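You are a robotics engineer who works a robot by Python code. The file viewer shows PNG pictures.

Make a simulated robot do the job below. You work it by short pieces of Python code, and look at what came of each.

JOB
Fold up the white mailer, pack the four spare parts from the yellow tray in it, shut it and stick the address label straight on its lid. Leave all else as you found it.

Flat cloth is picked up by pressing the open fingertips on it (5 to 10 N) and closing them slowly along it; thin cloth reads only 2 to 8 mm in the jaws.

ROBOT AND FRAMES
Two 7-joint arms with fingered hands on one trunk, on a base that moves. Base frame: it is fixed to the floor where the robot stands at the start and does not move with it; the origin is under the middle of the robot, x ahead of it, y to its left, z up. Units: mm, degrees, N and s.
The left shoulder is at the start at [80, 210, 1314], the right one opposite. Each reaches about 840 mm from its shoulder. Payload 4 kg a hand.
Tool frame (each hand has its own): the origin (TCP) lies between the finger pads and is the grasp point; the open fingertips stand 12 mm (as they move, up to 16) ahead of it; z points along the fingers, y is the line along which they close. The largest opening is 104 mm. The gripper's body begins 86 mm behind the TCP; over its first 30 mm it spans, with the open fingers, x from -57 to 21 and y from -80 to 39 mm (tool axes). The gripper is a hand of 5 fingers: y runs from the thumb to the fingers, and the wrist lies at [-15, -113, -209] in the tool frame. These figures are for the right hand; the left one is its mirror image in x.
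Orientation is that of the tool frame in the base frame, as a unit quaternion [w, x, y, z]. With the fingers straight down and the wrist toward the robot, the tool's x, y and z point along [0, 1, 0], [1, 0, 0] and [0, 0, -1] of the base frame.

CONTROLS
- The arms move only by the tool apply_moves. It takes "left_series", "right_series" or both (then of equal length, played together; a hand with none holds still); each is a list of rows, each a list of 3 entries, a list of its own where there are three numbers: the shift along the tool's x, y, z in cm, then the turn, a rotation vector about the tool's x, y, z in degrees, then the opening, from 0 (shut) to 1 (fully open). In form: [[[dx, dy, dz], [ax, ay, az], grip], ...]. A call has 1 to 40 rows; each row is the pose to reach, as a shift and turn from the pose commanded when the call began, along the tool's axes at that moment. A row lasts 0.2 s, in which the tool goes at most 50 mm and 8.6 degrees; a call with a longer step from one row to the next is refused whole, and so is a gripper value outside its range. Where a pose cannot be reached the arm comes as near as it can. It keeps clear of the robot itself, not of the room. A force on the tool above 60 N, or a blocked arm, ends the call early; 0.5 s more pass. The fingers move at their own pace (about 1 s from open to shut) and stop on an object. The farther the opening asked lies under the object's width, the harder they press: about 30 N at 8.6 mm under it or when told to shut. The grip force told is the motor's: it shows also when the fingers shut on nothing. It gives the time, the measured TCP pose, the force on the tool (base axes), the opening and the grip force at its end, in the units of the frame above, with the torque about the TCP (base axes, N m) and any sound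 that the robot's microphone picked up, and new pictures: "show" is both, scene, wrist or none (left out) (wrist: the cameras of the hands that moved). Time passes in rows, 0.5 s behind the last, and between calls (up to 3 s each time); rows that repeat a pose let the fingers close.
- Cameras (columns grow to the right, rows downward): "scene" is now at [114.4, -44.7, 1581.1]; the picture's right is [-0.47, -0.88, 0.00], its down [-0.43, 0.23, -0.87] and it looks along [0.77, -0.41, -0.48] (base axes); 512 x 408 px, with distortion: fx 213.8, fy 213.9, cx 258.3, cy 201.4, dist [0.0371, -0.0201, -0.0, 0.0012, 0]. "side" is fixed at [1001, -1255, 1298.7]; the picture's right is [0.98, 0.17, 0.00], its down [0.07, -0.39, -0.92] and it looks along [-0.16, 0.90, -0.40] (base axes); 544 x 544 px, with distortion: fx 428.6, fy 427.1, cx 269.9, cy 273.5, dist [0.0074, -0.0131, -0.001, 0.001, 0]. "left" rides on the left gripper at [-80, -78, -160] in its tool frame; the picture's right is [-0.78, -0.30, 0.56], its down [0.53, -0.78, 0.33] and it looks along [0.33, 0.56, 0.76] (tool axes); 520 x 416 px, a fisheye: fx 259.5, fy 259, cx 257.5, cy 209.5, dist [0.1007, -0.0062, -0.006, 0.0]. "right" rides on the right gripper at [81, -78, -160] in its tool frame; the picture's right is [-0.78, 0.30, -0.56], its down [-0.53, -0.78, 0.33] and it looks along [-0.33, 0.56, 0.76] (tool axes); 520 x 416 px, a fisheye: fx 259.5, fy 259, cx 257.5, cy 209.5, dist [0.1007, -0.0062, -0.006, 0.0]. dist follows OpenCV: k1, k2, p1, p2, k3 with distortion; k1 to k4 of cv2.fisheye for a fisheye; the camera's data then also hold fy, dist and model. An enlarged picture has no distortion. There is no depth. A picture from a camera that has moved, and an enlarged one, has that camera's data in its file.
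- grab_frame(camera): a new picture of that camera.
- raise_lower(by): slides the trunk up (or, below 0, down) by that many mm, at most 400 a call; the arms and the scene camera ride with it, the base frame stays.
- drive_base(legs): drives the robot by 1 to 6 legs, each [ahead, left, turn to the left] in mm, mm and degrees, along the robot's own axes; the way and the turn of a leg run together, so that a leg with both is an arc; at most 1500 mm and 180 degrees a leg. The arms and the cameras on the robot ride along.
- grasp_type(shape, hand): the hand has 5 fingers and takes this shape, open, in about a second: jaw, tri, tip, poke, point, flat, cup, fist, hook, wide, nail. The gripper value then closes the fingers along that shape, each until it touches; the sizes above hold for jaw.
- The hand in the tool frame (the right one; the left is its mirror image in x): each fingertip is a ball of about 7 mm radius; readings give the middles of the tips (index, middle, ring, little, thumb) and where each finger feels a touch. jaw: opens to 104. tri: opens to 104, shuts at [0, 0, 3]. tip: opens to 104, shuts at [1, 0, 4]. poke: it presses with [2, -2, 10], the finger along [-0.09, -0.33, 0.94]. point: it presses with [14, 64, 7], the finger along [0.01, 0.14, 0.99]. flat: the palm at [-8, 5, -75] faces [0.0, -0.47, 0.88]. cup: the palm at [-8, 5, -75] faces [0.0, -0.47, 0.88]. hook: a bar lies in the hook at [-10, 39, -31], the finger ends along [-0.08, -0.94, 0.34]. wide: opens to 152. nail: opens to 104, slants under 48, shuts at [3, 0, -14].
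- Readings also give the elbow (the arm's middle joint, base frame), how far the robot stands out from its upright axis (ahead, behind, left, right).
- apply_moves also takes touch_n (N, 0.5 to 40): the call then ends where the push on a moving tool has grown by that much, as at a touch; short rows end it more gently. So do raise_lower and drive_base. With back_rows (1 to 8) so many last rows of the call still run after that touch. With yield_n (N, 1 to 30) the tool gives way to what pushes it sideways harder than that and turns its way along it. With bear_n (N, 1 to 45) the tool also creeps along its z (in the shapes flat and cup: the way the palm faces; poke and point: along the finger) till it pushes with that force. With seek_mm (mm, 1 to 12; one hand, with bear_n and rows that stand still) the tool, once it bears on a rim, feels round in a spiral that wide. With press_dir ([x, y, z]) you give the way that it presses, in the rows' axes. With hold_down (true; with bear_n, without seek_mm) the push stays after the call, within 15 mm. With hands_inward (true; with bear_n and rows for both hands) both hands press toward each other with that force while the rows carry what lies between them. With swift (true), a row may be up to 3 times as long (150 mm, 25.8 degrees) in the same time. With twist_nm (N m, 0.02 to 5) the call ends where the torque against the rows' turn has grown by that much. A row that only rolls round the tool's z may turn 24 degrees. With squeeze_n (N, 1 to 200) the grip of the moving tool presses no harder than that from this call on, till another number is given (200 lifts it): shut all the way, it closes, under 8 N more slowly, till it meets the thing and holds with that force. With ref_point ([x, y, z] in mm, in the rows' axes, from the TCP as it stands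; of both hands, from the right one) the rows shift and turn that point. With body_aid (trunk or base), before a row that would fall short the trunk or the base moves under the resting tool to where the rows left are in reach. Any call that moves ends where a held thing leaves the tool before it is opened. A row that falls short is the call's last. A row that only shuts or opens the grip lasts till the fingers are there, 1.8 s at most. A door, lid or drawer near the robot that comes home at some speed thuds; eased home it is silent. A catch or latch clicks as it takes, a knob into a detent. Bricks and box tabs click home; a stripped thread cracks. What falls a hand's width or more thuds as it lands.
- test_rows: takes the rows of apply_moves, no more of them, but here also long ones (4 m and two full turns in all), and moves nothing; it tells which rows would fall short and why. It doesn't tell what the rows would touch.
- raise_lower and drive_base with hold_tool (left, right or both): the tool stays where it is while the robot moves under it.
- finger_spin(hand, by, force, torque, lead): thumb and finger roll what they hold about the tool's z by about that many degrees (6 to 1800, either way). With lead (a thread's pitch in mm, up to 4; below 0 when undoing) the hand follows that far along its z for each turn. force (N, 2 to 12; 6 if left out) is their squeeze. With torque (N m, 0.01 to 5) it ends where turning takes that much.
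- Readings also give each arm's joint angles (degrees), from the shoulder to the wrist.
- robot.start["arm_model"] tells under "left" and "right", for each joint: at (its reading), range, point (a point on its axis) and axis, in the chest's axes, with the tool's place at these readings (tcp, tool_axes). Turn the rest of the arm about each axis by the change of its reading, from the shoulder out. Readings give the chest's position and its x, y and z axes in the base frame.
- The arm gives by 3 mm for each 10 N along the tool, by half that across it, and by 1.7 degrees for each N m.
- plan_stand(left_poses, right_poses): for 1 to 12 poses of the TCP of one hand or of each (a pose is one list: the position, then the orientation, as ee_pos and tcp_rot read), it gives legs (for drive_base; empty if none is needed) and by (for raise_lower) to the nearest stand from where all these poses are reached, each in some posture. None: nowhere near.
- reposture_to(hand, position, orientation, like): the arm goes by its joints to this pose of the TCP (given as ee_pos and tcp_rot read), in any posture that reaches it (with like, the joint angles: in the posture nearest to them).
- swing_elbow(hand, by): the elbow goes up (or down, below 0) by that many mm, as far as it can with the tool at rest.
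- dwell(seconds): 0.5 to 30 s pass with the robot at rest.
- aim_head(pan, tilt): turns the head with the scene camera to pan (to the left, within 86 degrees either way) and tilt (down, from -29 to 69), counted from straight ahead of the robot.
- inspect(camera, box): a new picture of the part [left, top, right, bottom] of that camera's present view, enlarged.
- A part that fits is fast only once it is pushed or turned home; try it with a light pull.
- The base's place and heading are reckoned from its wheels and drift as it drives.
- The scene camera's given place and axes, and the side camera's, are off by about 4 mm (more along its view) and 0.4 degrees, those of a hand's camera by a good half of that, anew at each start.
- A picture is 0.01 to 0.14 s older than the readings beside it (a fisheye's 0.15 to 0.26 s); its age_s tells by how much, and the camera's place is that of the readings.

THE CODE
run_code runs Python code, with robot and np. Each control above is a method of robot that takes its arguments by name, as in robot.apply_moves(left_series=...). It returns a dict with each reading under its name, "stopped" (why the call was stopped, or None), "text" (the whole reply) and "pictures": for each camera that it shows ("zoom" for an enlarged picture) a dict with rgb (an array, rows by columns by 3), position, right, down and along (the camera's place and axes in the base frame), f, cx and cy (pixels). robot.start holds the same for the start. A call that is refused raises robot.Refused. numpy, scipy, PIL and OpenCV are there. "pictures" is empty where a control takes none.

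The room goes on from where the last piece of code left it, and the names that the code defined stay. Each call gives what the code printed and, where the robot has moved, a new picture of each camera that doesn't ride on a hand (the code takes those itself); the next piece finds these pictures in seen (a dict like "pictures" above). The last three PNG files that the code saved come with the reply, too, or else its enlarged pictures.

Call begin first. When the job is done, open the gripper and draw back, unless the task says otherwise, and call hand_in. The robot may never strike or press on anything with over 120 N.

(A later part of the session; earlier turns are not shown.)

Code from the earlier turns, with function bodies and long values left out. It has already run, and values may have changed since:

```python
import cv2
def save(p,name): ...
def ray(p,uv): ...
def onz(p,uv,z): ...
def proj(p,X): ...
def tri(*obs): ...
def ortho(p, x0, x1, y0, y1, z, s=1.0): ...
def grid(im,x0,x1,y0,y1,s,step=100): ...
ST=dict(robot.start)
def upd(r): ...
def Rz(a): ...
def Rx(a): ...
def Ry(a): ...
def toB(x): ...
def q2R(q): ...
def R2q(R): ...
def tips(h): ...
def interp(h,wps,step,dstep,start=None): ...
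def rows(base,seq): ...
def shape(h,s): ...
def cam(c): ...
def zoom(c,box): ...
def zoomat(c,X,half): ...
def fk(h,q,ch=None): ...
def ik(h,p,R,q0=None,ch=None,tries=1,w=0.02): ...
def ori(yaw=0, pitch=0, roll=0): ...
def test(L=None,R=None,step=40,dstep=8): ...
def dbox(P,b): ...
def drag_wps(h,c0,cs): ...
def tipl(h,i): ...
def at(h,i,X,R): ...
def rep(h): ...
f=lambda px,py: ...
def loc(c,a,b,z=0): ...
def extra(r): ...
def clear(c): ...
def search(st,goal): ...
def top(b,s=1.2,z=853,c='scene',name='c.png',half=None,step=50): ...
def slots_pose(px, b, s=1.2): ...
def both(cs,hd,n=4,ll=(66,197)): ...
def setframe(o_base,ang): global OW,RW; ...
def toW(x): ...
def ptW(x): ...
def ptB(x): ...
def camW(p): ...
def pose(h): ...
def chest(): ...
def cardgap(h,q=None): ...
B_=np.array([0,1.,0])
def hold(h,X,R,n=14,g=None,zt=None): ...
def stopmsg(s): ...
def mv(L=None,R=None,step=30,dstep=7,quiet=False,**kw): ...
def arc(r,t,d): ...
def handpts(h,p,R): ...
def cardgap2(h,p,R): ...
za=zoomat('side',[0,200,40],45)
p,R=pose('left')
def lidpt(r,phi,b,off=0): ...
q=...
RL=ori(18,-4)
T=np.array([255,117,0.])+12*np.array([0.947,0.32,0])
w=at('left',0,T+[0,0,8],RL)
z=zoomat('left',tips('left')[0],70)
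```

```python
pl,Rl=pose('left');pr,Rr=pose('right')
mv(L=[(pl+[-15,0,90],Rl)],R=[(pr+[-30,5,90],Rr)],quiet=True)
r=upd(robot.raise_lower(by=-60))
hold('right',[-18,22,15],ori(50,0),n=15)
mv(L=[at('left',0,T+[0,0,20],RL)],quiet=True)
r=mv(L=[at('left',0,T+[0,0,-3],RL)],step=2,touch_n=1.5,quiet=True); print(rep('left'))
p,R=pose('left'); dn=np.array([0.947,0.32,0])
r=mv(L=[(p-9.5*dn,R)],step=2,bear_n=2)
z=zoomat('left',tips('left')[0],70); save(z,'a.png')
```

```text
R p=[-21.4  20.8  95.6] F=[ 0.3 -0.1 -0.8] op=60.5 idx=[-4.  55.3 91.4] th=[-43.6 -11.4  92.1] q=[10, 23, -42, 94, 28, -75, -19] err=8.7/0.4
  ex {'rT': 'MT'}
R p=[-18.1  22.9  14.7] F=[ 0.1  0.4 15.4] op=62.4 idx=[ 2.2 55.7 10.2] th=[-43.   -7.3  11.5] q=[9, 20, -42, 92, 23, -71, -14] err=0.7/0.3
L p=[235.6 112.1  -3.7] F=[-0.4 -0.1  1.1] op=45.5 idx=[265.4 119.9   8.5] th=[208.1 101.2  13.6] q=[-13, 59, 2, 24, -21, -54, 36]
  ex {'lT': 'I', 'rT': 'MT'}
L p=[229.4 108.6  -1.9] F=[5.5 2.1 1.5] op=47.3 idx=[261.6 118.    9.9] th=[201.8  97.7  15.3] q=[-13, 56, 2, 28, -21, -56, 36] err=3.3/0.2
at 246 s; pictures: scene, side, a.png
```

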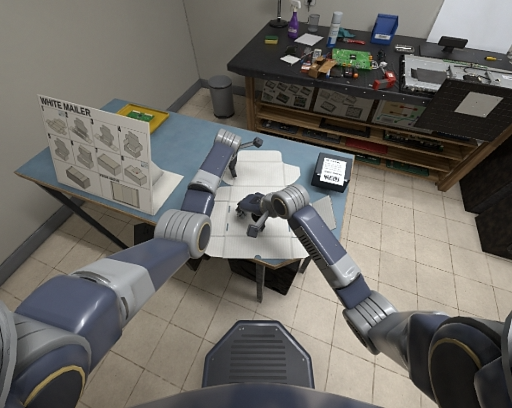

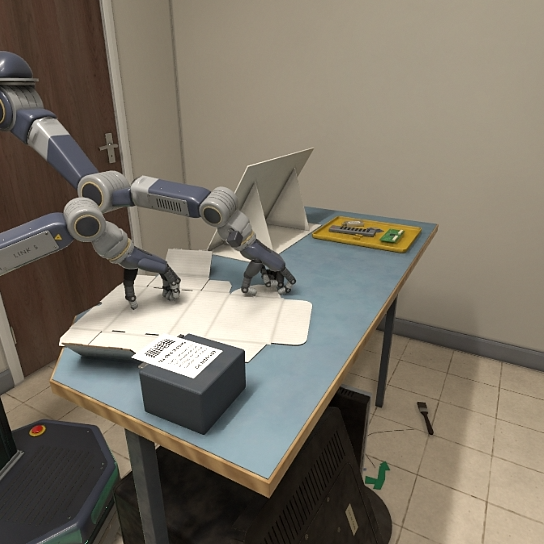

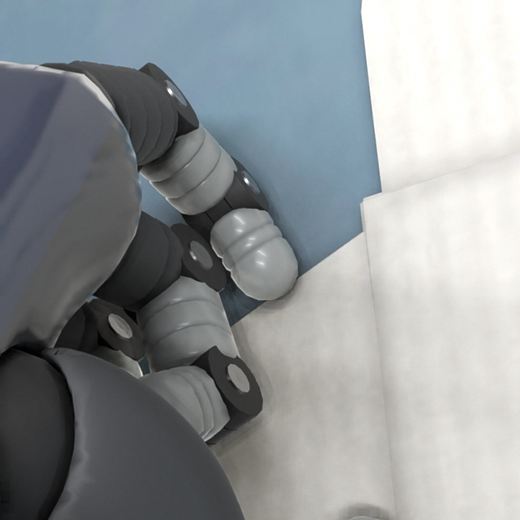

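```python
p0,R=pose('left')
def arc2(t,r0,dr): 
    f=np.radians(t); return np.array([(r0-dr)*np.cos(f)-r0,0,(r0-dr)*np.sin(f)])
r=mv(L=[(p0+arc2(t,189,min(t/20,1)*0.8),R) for t in np.arange(1.5,25.6,2)])
z=zoomat('left',tips('left')[0],70); save(z,'a.png')
za=zoomat('side',[150,50,40],70); save(za,'b.png')
```

```text
ex {'lT': 'I', 'rT': 'MT'}
L p=[210.1 110.1  78.4] F=[8.2 4.  2.4] op=44.4 idx=[238.7 118.8  90.8] th=[182.5  98.9  95.4] q=[-14, 54, 3, 48, -19, -73, 30] err=1.7/0.7
at 249 s; pictures: scene, side, a.png, b.png
```

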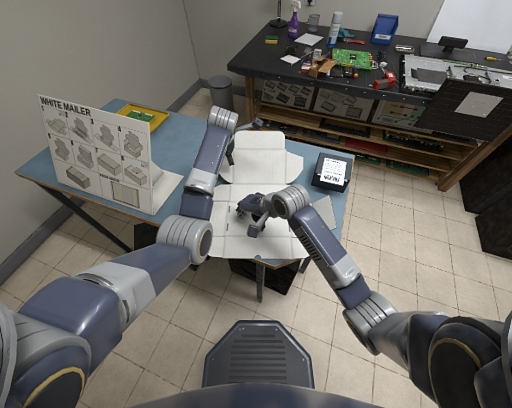

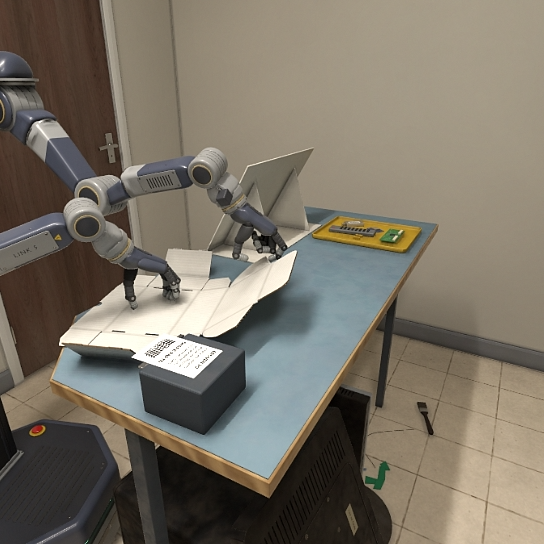

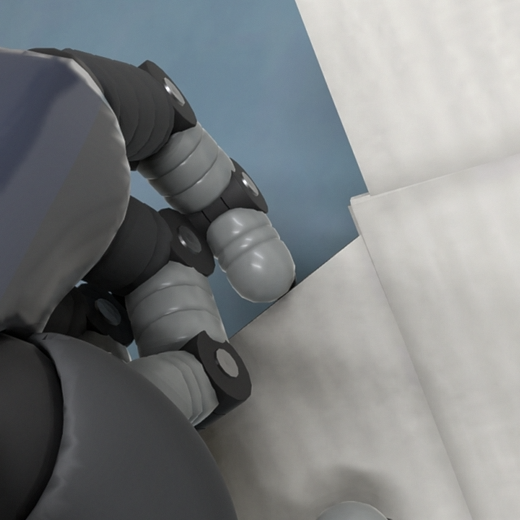

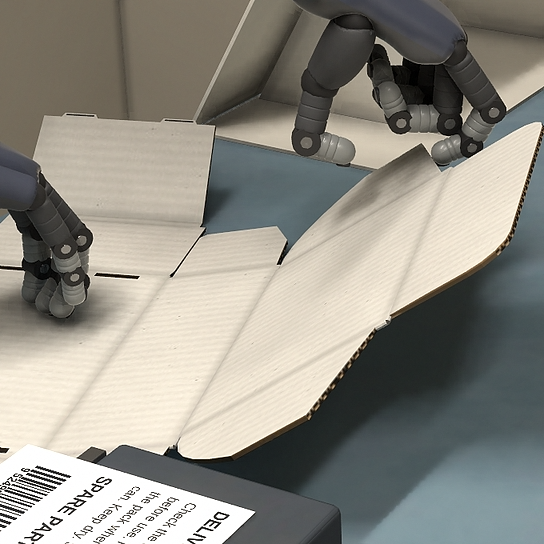

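```python
p1,R=pose('left')
def pol(t,r): f=np.radians(t); return np.array([r*np.cos(f),0,r*np.sin(f)])
r=mv(L=[(p1+pol(t,188.2+min((t-25.5)/12,1)*3.5)-pol(25.5,188.2),R) for t in np.arange(27.5,50,2.5)])
za=zoomat('side',[150,50,60],75); save(za,'b.png')
z=zoomat('left',tips('left')[0],70); save(z,'a.png')
```

```text
ex {'rT': 'MT'}
L p=[168.2 107.9 137.4] F=[-0.5  0.6 -0.2] op=46.2 idx=[197.6 117.  149.4] th=[140.7  96.8 154.7] q=[-16, 52, 3, 65, -19, -87, 27] err=3.0/0.5
at 252 s; pictures: scene, side, b.png, a.png
```

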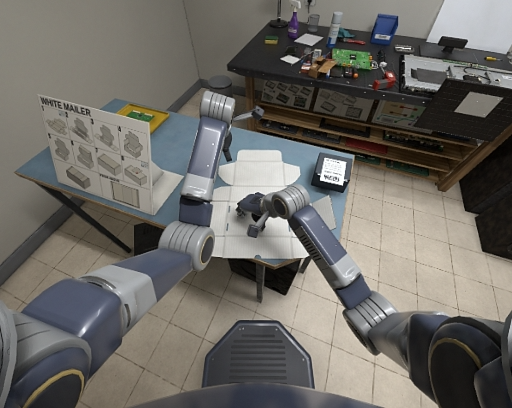

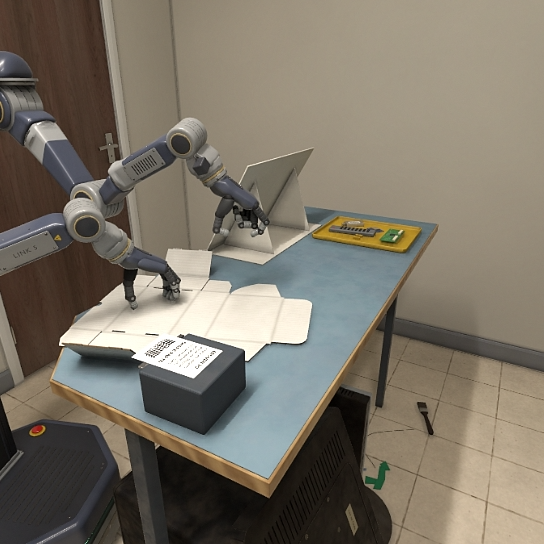

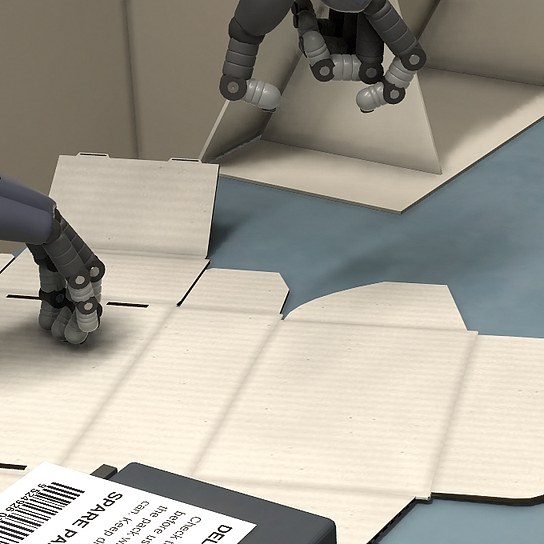

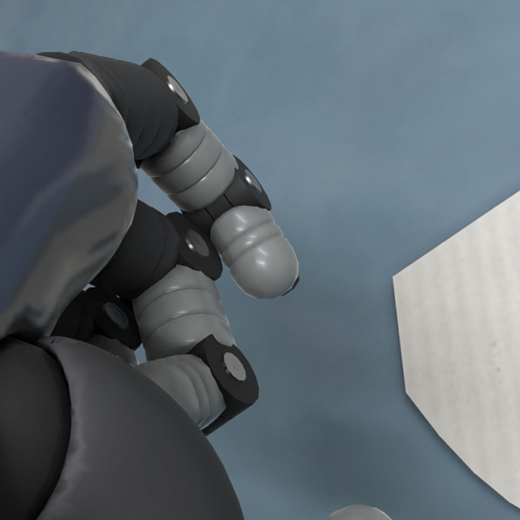

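```python
zl=zoomat('left',[220,130,10],80); save(zl,'a.png')
zs=zoomat('side',[220,130,10],35); save(zs,'b.png')
def mark(p,pts,col=(255,0,0),im=None):
    im=np.ascontiguousarray(p['rgb']).copy() if im is None else im
    for uv in proj(p,np.array(pts,float).reshape(-1,3)): cv2.circle(im,(int(round(uv[0])),int(round(uv[1]))),3,col,1)
    return im
K=[[241,160,3],[199,160,3],[262,97,3],[270,97,3],[141,97,3],[124,168,3],[138,146,3]]
save(mark(zl,K),'a.png'); save(mark(zs,K),'b.png')
```

```text
at 252 s; pictures: a.png, b.png
```

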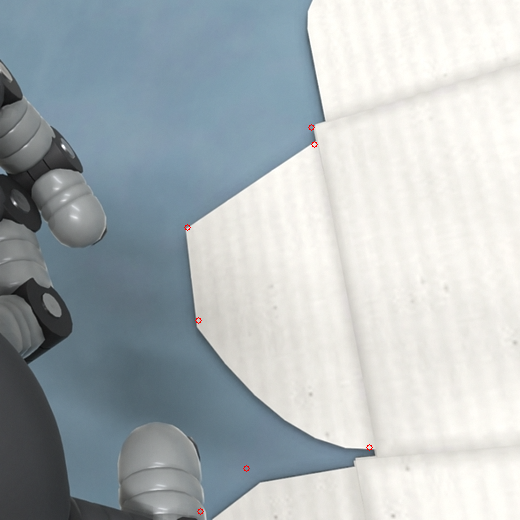

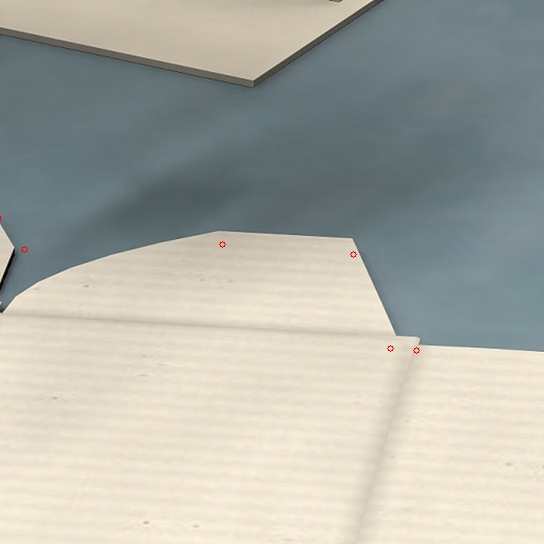

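```python
pr,Rr=pose('right')
mv(L=[([60,170,170],ori(-10,5)),([-80,170,120],ori(-35,15))],R=[(pr+[0,0,50],Rr),([0,-170,130],ori(10,0))],quiet=True)
shape('left','poke'); shape('right','nail')
mv(L=[(None,None,1,3)],R=[(None,None,0.44,3)],quiet=True); mv(R=[(None,None,0.44,3)],quiet=True)
print(ST['left_fingertips'],ST['right_fingertips'])
b=(-170,350,-290,290); Zs,_=top(b,s=1.5,z=3,name='a.png')
RL=ori(-35,15); print(ik('left',*at('left',0,[-133,94,10],RL)))
RR=ori(-15,-6); print(ik('right',*at('right',0,[268,-122,10],RR)))
```

```text
R p=[   1.7 -169.3  123.5] F=[-0.  -0.4  0.6] op=63.7 idx=[  39.2 -156.9  119. ] th=[ -36.9 -176.5  121.5] q=[22, 22, -28, 113, 11, -96, 3] err=6.8/0.8
[[-2.4, 1.0, 2.7], [9.3, -4.3, -46.7], [25.0, -8.7, -55.5], [37.1, -8.7, -61.2], [-6.8, -3.1, -41.1]] [[0.3, 30.2, -13.5], [-7.3, -4.8, -47.0], [-25.4, -6.7, -54.7], [-37.1, -7.7, -61.2], [1.7, -31.8, -14.4]]
(array([  1.4, -27.7,  -2.1, 121.2,  33.8, -52.8, -46.4]), np.float64(0.01297834508660742))
(array([ -5.4,  61.6, -26.9,  22.2,   5.1, -55.8,  38. ]), np.float64(0.05069109772914818))
at 262 s; pictures: scene, side, a.png
```

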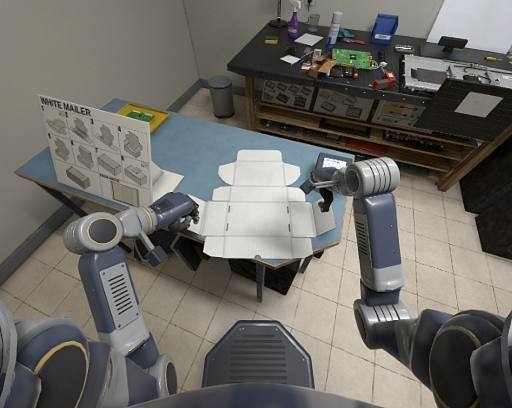

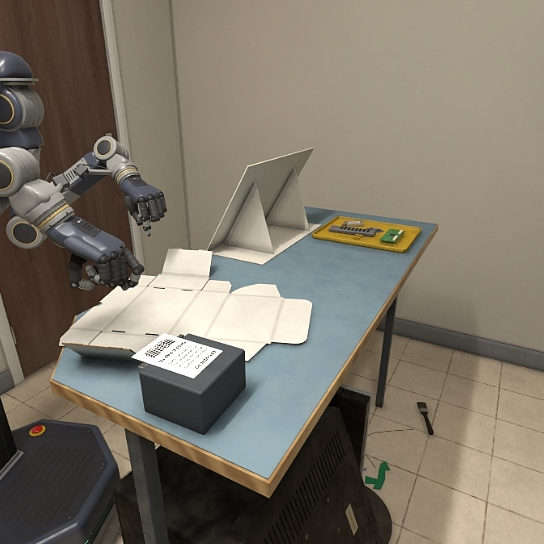

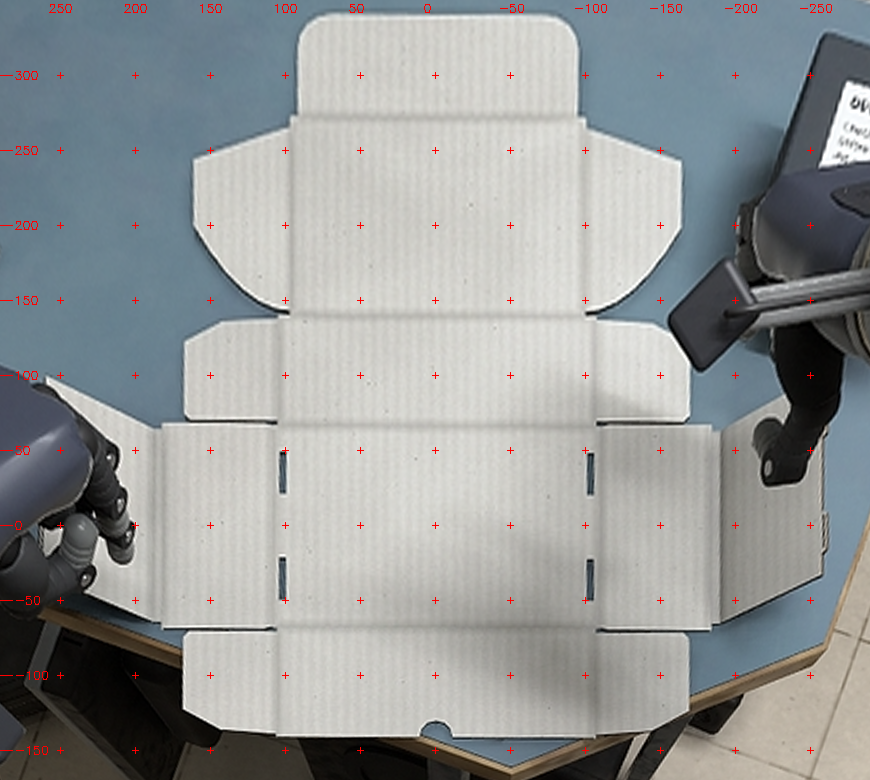

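```python
shape('right','hook'); mv(R=[(None,None,1,4)],quiet=True); print(ST['right_fingertips'])
RR=ori(-12,-6)
mv(L=[at('left',0,[-131,103,60],RL),at('left',0,[-131,103,20],RL)],R=[at('right',1,[200,-135,140],RR),at('right',1,[272,-137,90],RR)])
r=mv(L=[at('left',0,[-131,103,4],RL)],step=2,touch_n=2,quiet=True); print(rep('left'))
p,R=pose('left')
r=mv(L=[(p+[1,0,-9],R)],step=1.5)
za=zoomat('side',[120,-50,30],100); save(za,'a.png')
z=zoomat('right',[250,-130,20],90); save(z,'b.png')
```

```text
[[7.7, 33.4, -17.0], [-9.6, 36.5, -9.8], [-27.6, 32.1, -16.2], [-46.4, 20.8, -29.8], [48.8, 47.9, -41.5]]
L p=[-132.9  105.1   22.9] F=[ 0.6 -0.7  0.4] op=0.0 idx=[-133.   102.2   20.6] th=[-148.   107.3   61.8] q=[-2, -28, 3, 123, 36, -55, -46] err=2.2/0.1
R p=[ 236.2 -120.6   83. ] F=[-0.5  0.3  0.1] op=39.7 idx=[ 272.1 -120.4   96.2] th=[297.5 -83.7 118.8] q=[-2, 62, -24, 38, 6, -71, 31] err=1.8/0.4
L p=[-132.5  105.6   12.8] F=[-0.3 -0.4  2.3] op=0.0 idx=[-132.1  102.4   10.5] th=[-147.6  107.8   51.7] q=[-2, -28, 3, 121, 37, -53, -47]
  ex {'lT': 'I'}
L p=[-131.8  106.1    4.7] F=[-0.8  0.2  0.1] op=0.0 idx=[-142.3  108.9    4. ] th=[-146.9  108.4   43.6] q=[-2, -28, 3, 120, 38, -52, -48] err=1.1/0.2
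at 270 s; pictures: scene, side, a.png, b.png
```

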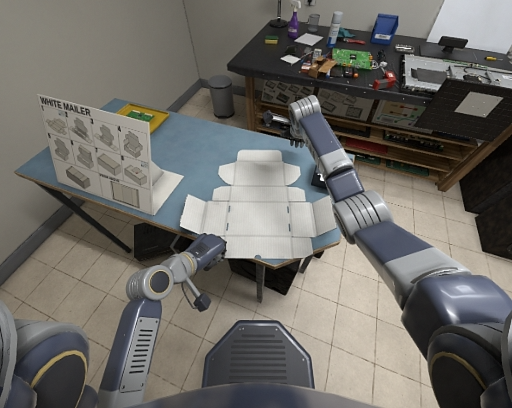

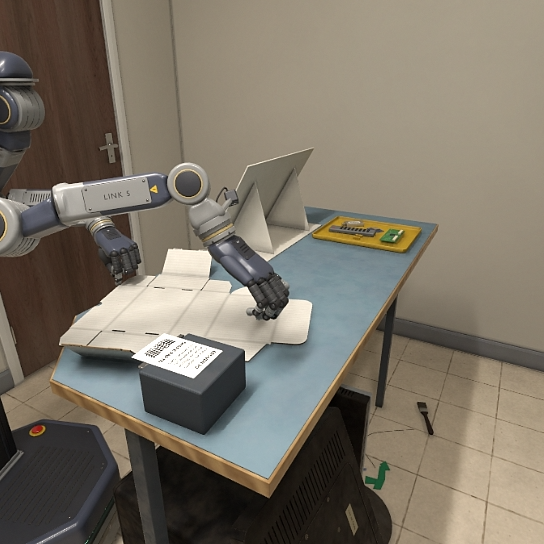

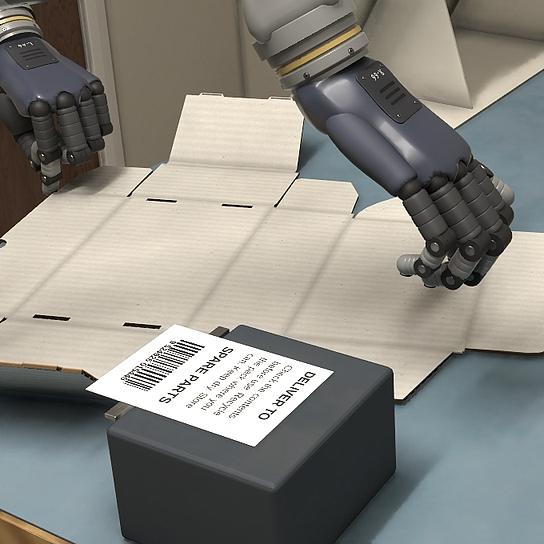

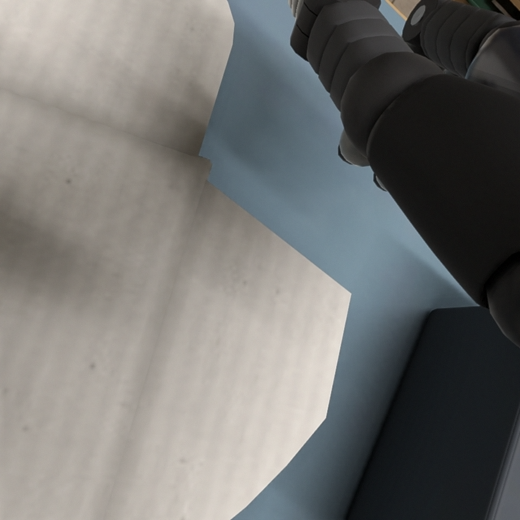

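```python
p,R=pose('left')
mv(L=[(p+[-6,2,5],R),(p+[-6,2,40],R)],quiet=True)
RL=ori(-25,42)
print(ST['left_fingertips'][0])
def atl(h,l,X,R): return (np.array(X,float)-R@np.array(l,float),R)
PK=[-2.4,1.0,2.7]
mv(L=[atl('left',PK,[-131,102,50],RL),atl('left',PK,[-131,102,20],RL)])
r=mv(L=[atl('left',PK,[-131,102,4],RL)],step=2,touch_n=2,quiet=True); print(rep('left'))
p,R=pose('left')
r=mv(L=[(p+[1.5,-0.5,-8],R)],step=1.5)
za=zoomat('side',[120,-50,30],100); save(za,'a.png')
z=zoomat('left',tips('left')[0],60); save(z,'b.png')
```

```text
[-2.3, -2.2, 2.1]
L p=[-132.1  105.7   20.7] F=[-0.2  0.   0.2] op=0.0 idx=[-133.3  103.7   17.7] th=[-161.9  112.8   48.6] q=[0, -42, 2, 110, 109, -29, -116] err=0.8/0.3
L p=[-132.3  104.9   12.7] F=[-0.2 -0.1 -0.3] op=0.0 idx=[-130.4  101.4   11.2] th=[-161.3  112.3   41.7] q=[2, -41, 2, 108, 110, -30, -118]
  ex {'lT': 'I'}
L p=[-130.9  105.9    7.3] F=[-2.3  0.9  7.3] op=0.0 idx=[-127.3  102.7    6. ] th=[-159.9  113.5   36.2] q=[3, -41, 1, 107, 111, -31, -119] err=3.0/0.3
at 278 s; pictures: scene, side, a.png, b.png
```

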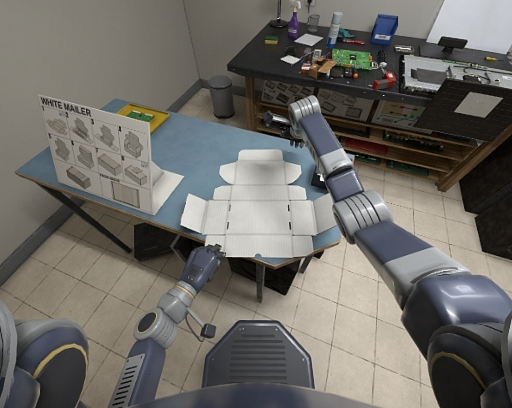

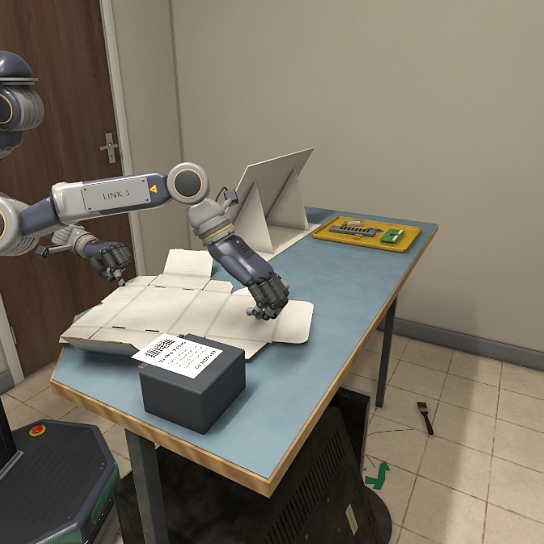

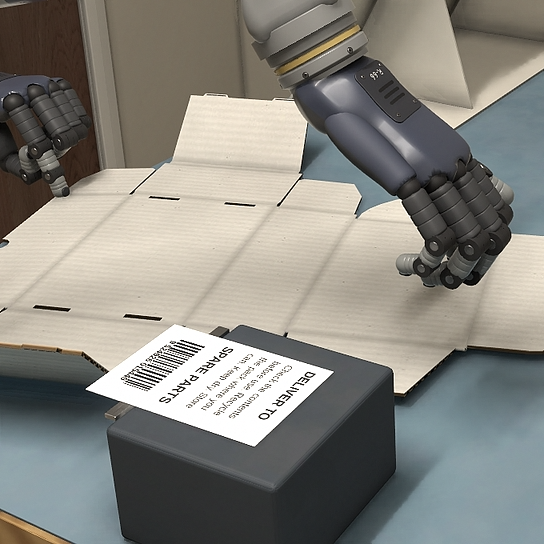

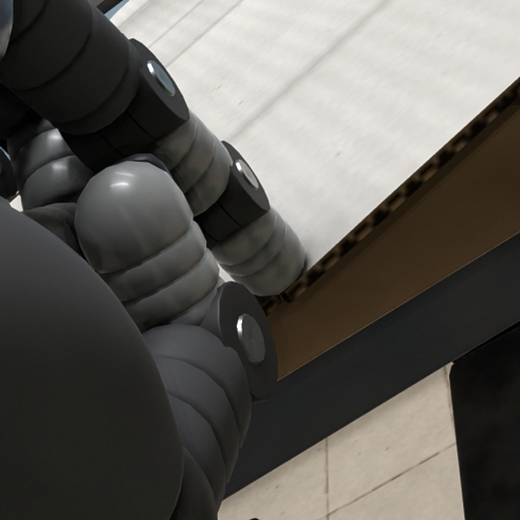

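```python
p,R=pose('left')
r=mv(L=[(p+[1.5,-0.5,-6],R)],step=1.2)
za=zoomat('side',[120,-50,30],100); save(za,'a.png')
z=zoomat('right',[250,-130,20],90); save(z,'b.png')
```

```text
ex {'lT': 'I'}
L p=[-130.1  105.8    2.2] F=[-4.4  1.7 10.7] op=0.0 idx=[-127.8  102.7    0.7] th=[-159.3  113.5   30.9] q=[3, -40, 1, 105, 112, -32, -120] err=1.2/0.4
at 279 s; pictures: scene, side, a.png, b.png
```

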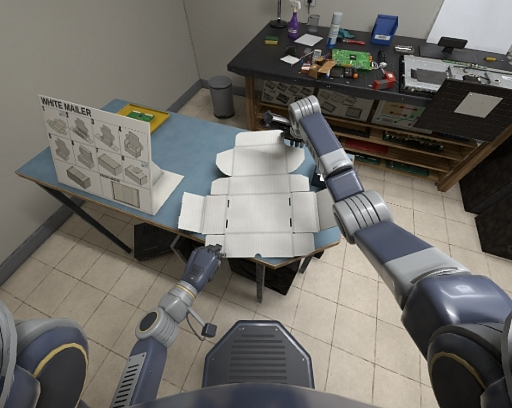

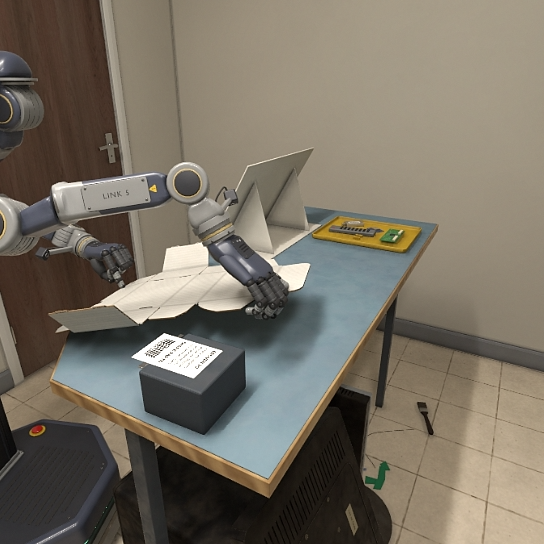

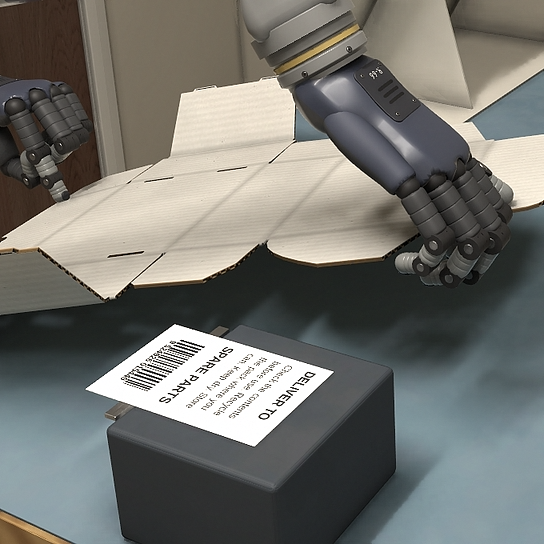

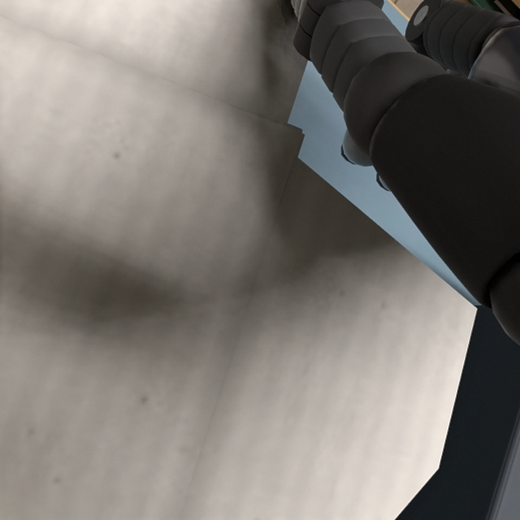

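```python
zr=z
zs=zoomat('scene',[220,-90,100],45); save(zs,'a.png')
for h in(90,100,110,120): print(h,onz(zr,[477,307],h),onz(zr,[298,157],h),onz(zr,[439,468],h), np.linalg.norm(onz(zr,[477,307],h)-onz(zr,[298,157],h)))
print(tips('right'),ST.get('right_touch'))
```

```text
90 [ 234.9 -169.8   90. ] [ 258.7 -101.1   90. ] [ 189.5 -162.5   90. ] 72.75098214679095
100 [ 232.3 -161.   100. ] [254.6 -96.5 100. ] [ 189.7 -154.1  100. ] 68.20688582281899
110 [ 229.7 -152.2  110. ] [250.5 -92.  110. ] [ 189.9 -145.8  110. ] 63.662789498847026
120 [ 227.1 -143.3  120. ] [246.4 -87.5 120. ] [ 190.1 -137.4  120. ] 59.11869317487509
[[ 270.9 -121.    97. ]
 [ 269.6 -138.4   89.5]
 [ 262.3 -155.3   96.4]
 [ 248.9 -171.6  111.1]
 [ 296.   -84.2  119.8]] [None, [-8.7, 37.5, 12.4], None, None, [3.7, -44.1, 11.1]]
at 279 s; pictures: a.png
```

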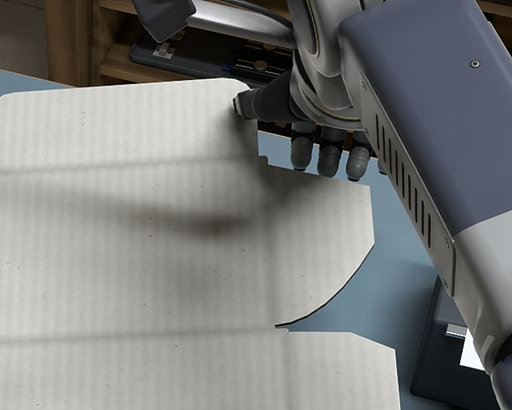

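```python
def upd(r):
    for k in('left_touch','right_touch'): ST.pop(k,None)
    for k,v in r.items():
        if k not in('pictures','text'): ST[k]=v
    return r
print(tri((zr,[477,307]),(zs,[370,186])),tri((zr,[298,157]),(zs,[268,166])),tri((zr,[439,468]),(zs,[374,243])))
```

```text
(array([ 233.4, -162.7,  101.7]), [2.7, 2.7]) (array([255.9, -99.1,  99.3]), [2.1, 2.1]) (array([ 190.4, -161.9,   94. ]), [2.3, 2.3])
at 279 s; pictures: none, as the robot has not moved
```

```python
RR=ori(-12,-2,14)
w=[at('right',0,[271,-124,84],RR),at('right',0,[227,-120,78],RR)]
test(R=w)
r=mv(R=w,step=6,dstep=3)
p,R=pose('left')
r=mv(L=[(p+[-2,1,12],R),(p+[-2,1,30],R)],step=2)
za=zoomat('side',[120,-50,30],100); save(za,'a.png')
zs=zoomat('scene',[150,-50,60],85); save(zs,'b.png')
```

```text
every row is in reach
right fingertips at the last pose, as now bent (base frame): [[839.0, -599.0, 928.0], [839.0, -615.0, 917.0], [831.0, -633.0, 919.0], [816.0, -651.0, 928.0], [861.0, -569.0, 962.0]]
  ex {'lT': 'I', 'rT': 'IM'}
R p=[ 193.4 -116.3   60.6] F=[ 1.4 -0.3  0.8] op=40.0 idx=[ 227.4 -119.8   77.9] th=[249.5 -89.6 111. ] q=[5, 44, -20, 62, 9, -67, 32] err=0.5/0.3
  ex {'rT': 'I'}
L p=[-131.2  105.2   26.5] F=[ 0.2  0.2 -0.2] op=0.0 idx=[-130.1  101.3   24.2] th=[-160.1  112.7   55.5] q=[0, -42, 2, 111, 107, -29, -114] err=5.5/0.5
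at 286 s; pictures: scene, side, a.png, b.png
```

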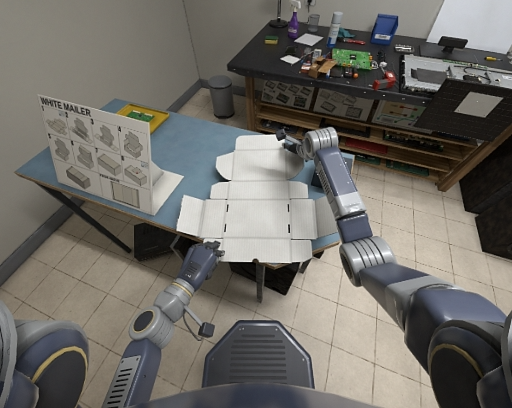

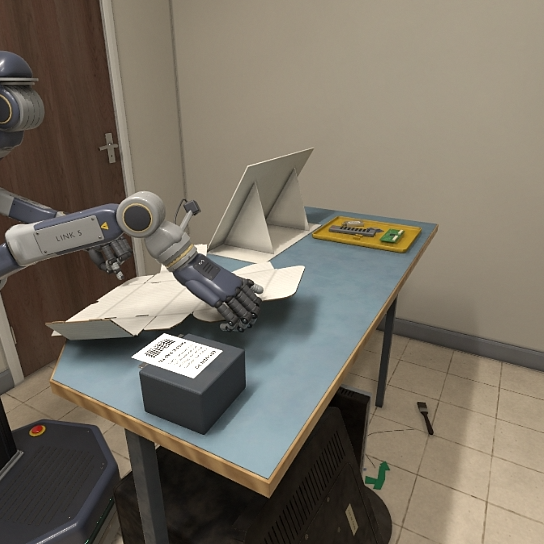

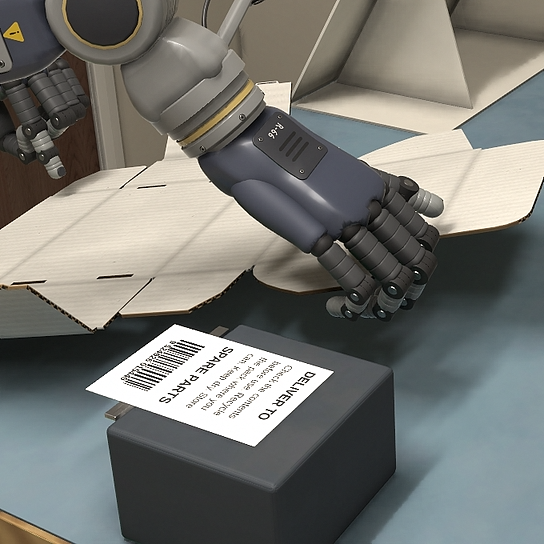

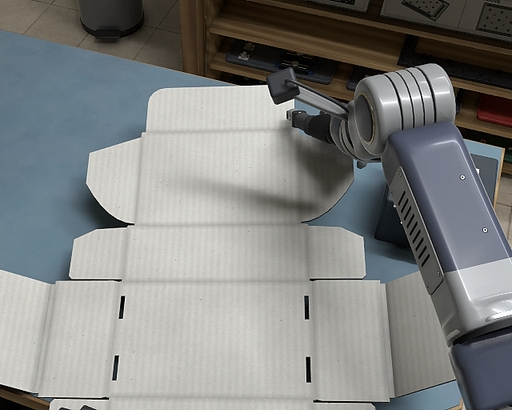

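```python
p,R=pose('right')
r=mv(R=[(p+[3,0,-35],R)],step=4)
RL=ori(-30,35)
mv(L=[atl('left',PK,[-110,90,90],RL),atl('left',PK,[-20,10,75],RL)],quiet=True)
b=(-190,350,-290,290); Zs,_=top(b,s=1.3,z=12,name='a.png')
z=zoomat('right',tips('right')[0],90); save(z,'b.png')
```

```text
ex {'rT': 'I'}
R p=[ 197.2 -116.7   26.6] F=[-0.  -0.4 -0.4] op=40.0 idx=[ 231.3 -119.5   43. ] th=[253.2 -90.   77. ] q=[4, 42, -20, 58, 8, -61, 32] err=1.8/0.0
at 290 s; pictures: scene, side, a.png, b.png
```

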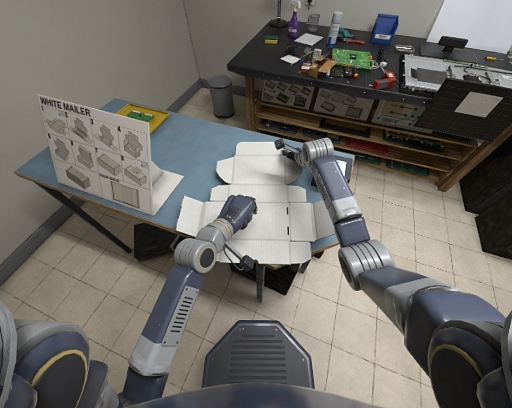

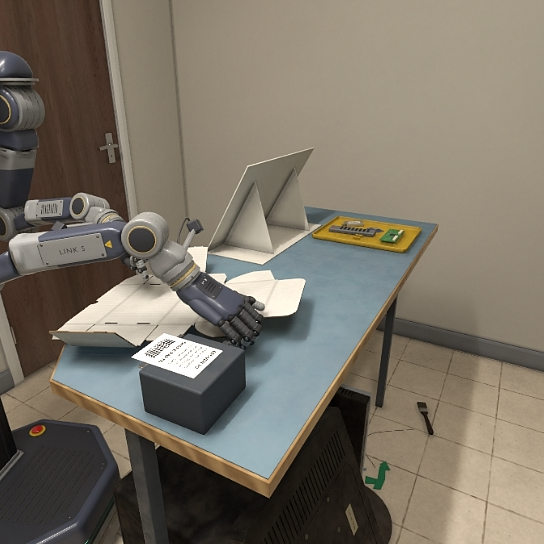

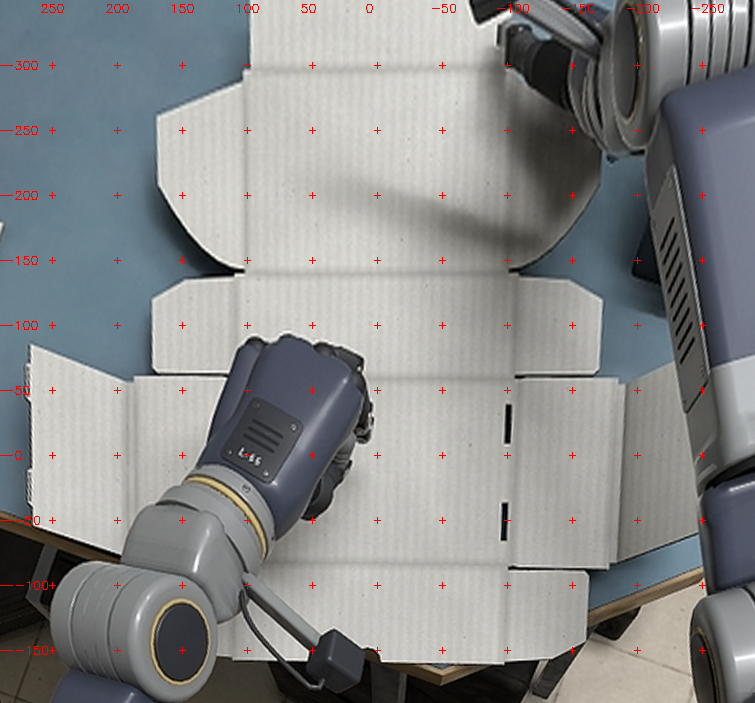

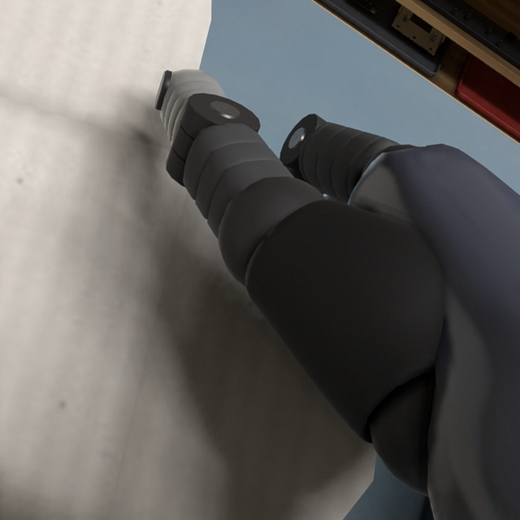

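```python
p,R=pose('right')
r=mv(L=[atl('left',PK,[-25,5,40],RL,)+(None,3),atl('left',PK,[-25,5,15],RL)+(None,6)],R=[(p,R,None,3),(p+[-4,0,0],R,None,6)])
r=mv(L=[atl('left',PK,[-25,5,0],RL)],step=2,touch_n=4,quiet=True)
r=mv(L=[(None,None,None,8)],bear_n=10,hold_down=True)
p,R=pose('right')
r=mv(R=[(p+[-9,1,0],R)],step=2)
Zs,_=top(b,s=1.3,z=3,name='a.png')
za=zoomat('side',[170,-100,40],60); save(za,'b.png')
```

```text
ex {'lT': 'I', 'rT': 'I'}
L p=[-26.5   8.4  16.5] F=[-0.5 -0.2  2. ] op=0.0 idx=[-25.2   5.8  14.4] th=[-51.5  16.6  48.8] q=[-7, -14, -11, 101, 34, -19, -39] err=0.7/0.2
R p=[ 192.8 -116.9   25.1] F=[ 0.5 -0.3  0.7] op=40.0 idx=[ 227.1 -119.7   41. ] th=[249.  -90.2  75.4] q=[4, 42, -20, 59, 8, -61, 32] err=1.9/0.2
  ex {'lT': 'I', 'rT': 'I'}
L p=[-25.7   8.1   9.8] F=[-2.2  0.2 10.4] op=0.0 idx=[-24.4   5.5   7.7] th=[-50.9  16.3  42. ] q=[-9, -14, -10, 99, 38, -18, -42] err=0.8/0.4
  ex {'lT': 'I', 'rT': 'I'}
R p=[ 184.4 -115.5   25.9] F=[ 2.5 -1.  -0.7] op=40.0 idx=[ 219.3 -119.6   42.2] th=[240.5 -88.8  76.3] q=[4, 40, -20, 62, 8, -62, 32] err=2.2/0.0
at 298 s; pictures: scene, side, a.png, b.png
```

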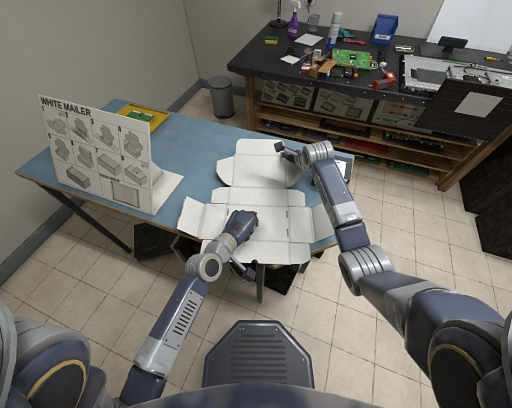

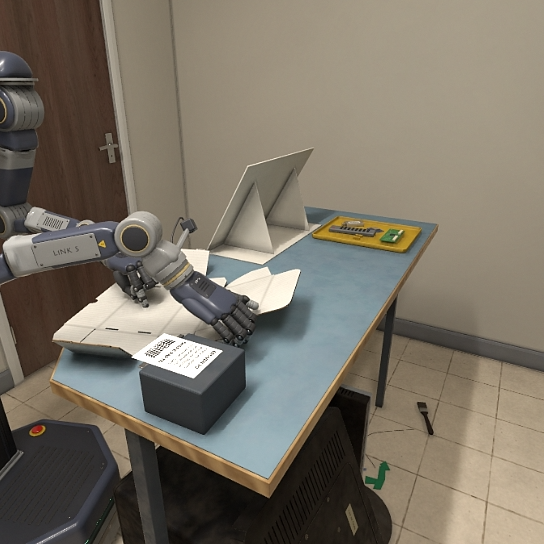

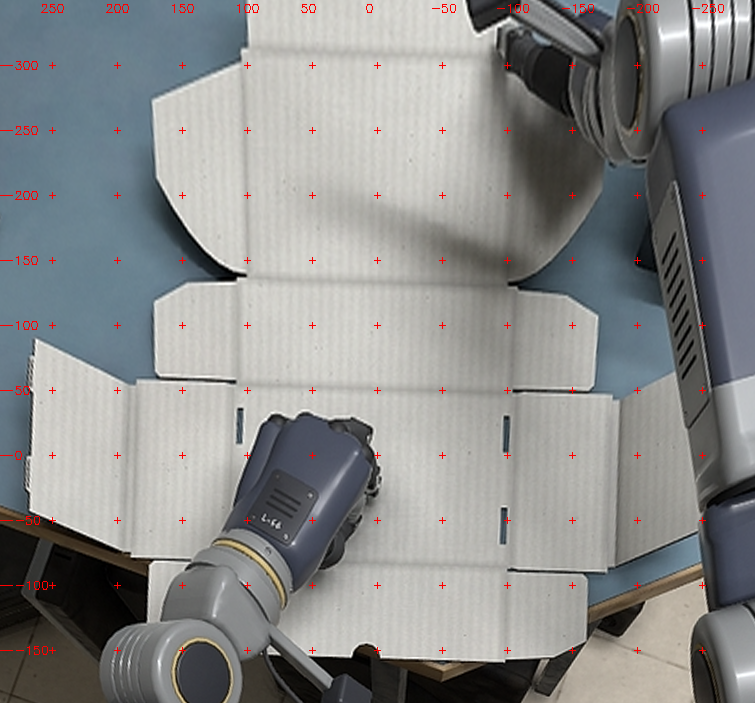

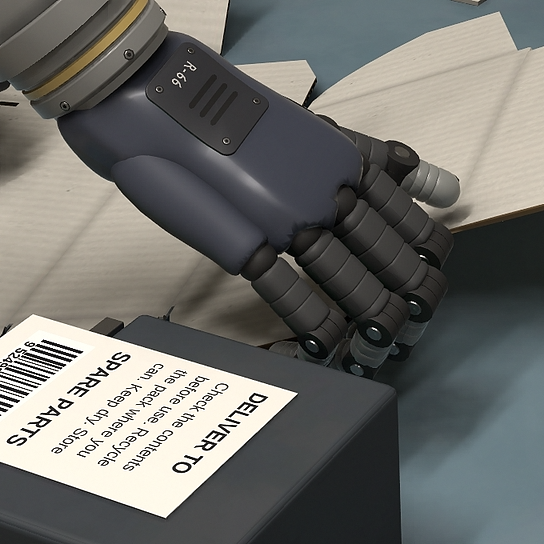

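```python
setframe(ptB([-16.5,3.5,0]),0.4-1.7)
p,R=pose('right'); X=tips('right')[0]; print(X)
HB=np.array([66.5,0,2.])
lt=R.T@(X-p)
r0=np.hypot(*(X-HB)[[0,2]]); f0=np.degrees(np.arctan2((X-HB)[2],(X-HB)[0])); print(r0,f0)
R0=R.copy(); b0=X[1]
def lidw(f,rr,bb,dp):
    Rr=Ry(-dp)@R0; P=HB+pol(f,rr)+[0,bb,0]; return (P-Rr@lt,Rr)
w=[lidw(f,r0-1.5*min(1,(f-f0)/20),b0-10*min(1,(f-f0)/40),f-f0) for f in np.linspace(f0+4,60,12)]
test(R=w)
r=mv(R=w)
za=zoomat('side',[100,-50,100],85); save(za,'b.png')
```

```text
[ 239.4 -116.1   42.2]
177.51127572577533 13.105327142923613
every row is in reach
right fingertips at the last pose, as now bent (base frame): [[744.0, -606.0, 1005.0], [752.0, -622.0, 997.0], [745.0, -640.0, 992.0], [727.0, -658.0, 988.0], [734.0, -575.0, 1043.0]]
  ex {'lT': 'I', 'rT': 'I'}
R p=[ 141.8 -122.7  119.2] F=[ 1.2 -0.6 -1.1] op=40.0 idx=[ 153.1 -124.3  155.5] th=[143.  -94.5 194.1] q=[8, 4, -18, 96, -27, -18, 45] err=1.7/0.3
at 301 s; pictures: scene, side, b.png
```

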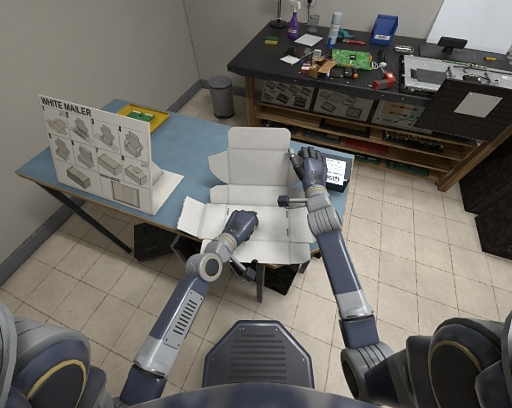

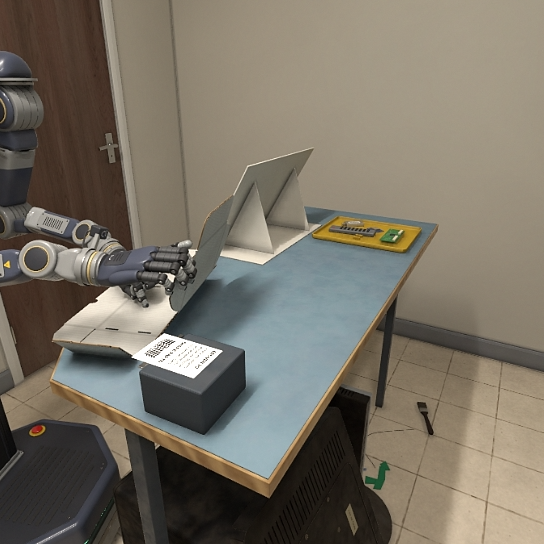

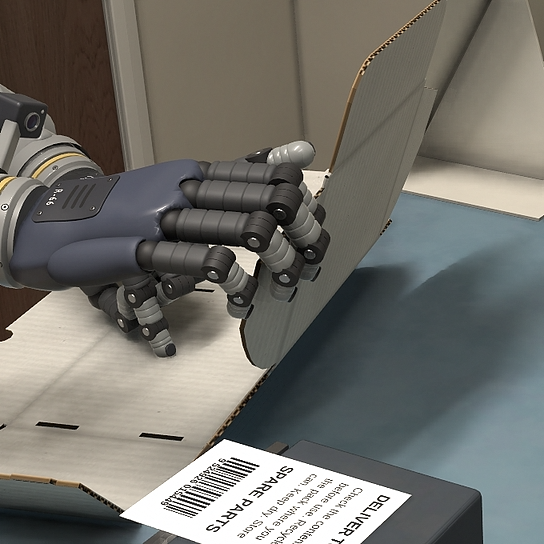

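```python
def campos(h,p,R): return p+R@np.array([81 if h=='right' else -80,-78,-160])
def lidw(f,rr,bb,dp,dy):
    Rr=Rz(dy)@Ry(-dp)@R0; P=HB+pol(f,rr)+[0,bb,0]; return (P-Rr@lt,Rr)
fs=np.linspace(64,116,14)
w=[lidw(f,r0-1.5-3*(f-60)/56,b0-10-8*min(1,(f-60)/25),47+(f-60)*0.25,(f-60)*0.4) for f in fs]
cl=campos('left',*pose('left')); print(cl)
for x in w[::3]+w[-1:]: print(campos('right',*x),np.linalg.norm(campos('right',*x)-cl).round(), x[0]+x[1]@tipl('right',4), x[0]+x[1]@tipl('right',1))
test(R=w)
```

```text
[-185.     7.7   95. ]
[-43.9 -77.1 193.6] 192.0 [130.9 -96.3 197.8] [ 151.  -141.9  152.5]
[-83.6 -97.  195.7] 177.0 [  91.7 -101.5  209.1] [ 117.9 -145.   164.8]
[-123.1 -116.3  190.4] 168.0 [  51.1 -106.3  212.8] [  83.1 -147.1  169.7]
[-160.6 -132.8  177.3] 165.0 [  10.7 -108.7  208.7] [  48.2 -146.   166.9]
[-194.7 -149.3  156.8] 169.0 [ -27.7 -111.6  197.1] [  14.7 -144.9  156.7]
[-205.  -154.7  148.4] 172.0 [ -39.8 -112.6  191.7] [   4.2 -144.5  151.8]
every row is in reach
right fingertips at the last pose, as now bent (base frame): [[581.0, -611.0, 1004.0], [595.0, -623.0, 1000.0], [597.0, -641.0, 994.0], [589.0, -664.0, 986.0], [551.0, -589.0, 1040.0]]
at 301 s; pictures: scene, side
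```

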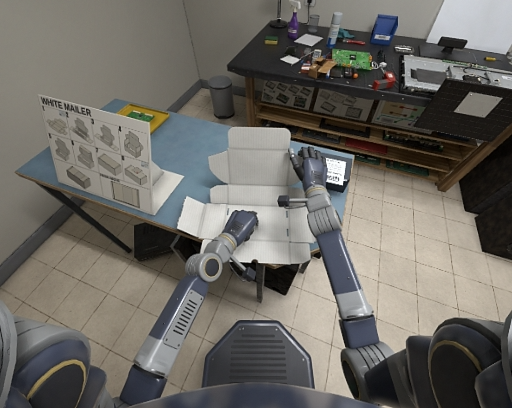

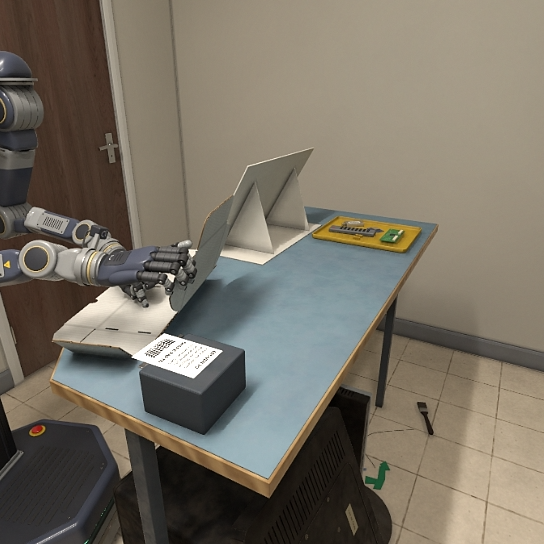

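```python
def lw(f): return lidw(f,r0-1.5-3*(min(f,116)-60)/56,b0-10-8*min(1,(f-60)/25),47+(f-60)*0.25,(f-60)*0.4)
r=mv(R=w)
za=zoomat('side',[30,-50,110],85); save(za,'a.png')
r=mv(R=[lw(f) for f in np.linspace(112,72,10)])
zb=zoomat('side',[30,-50,110],85); save(zb,'b.png')
```

```text
ex {'lT': 'I', 'rT': 'I'}
R p=[ -13.3 -132.3  117.2] F=[ 0.3 -0.3  1.1] op=40.0 idx=[  -9.3 -134.   154.7] th=[ -39.8 -112.5  190. ] q=[-1, -24, 9, 105, 119, -37, -100] err=1.8/0.2
  ex {'lT': 'I'}
R p=[ 109.8 -127.1  130.5] F=[-0.7  0.4  0.6] op=40.0 idx=[ 118.6 -128.6  166.8] th=[103.7 -99.3 205.3] q=[10, -3, -15, 102, 9, -11, 7] err=1.4/0.5
at 308 s; pictures: scene, side, a.png, b.png
```

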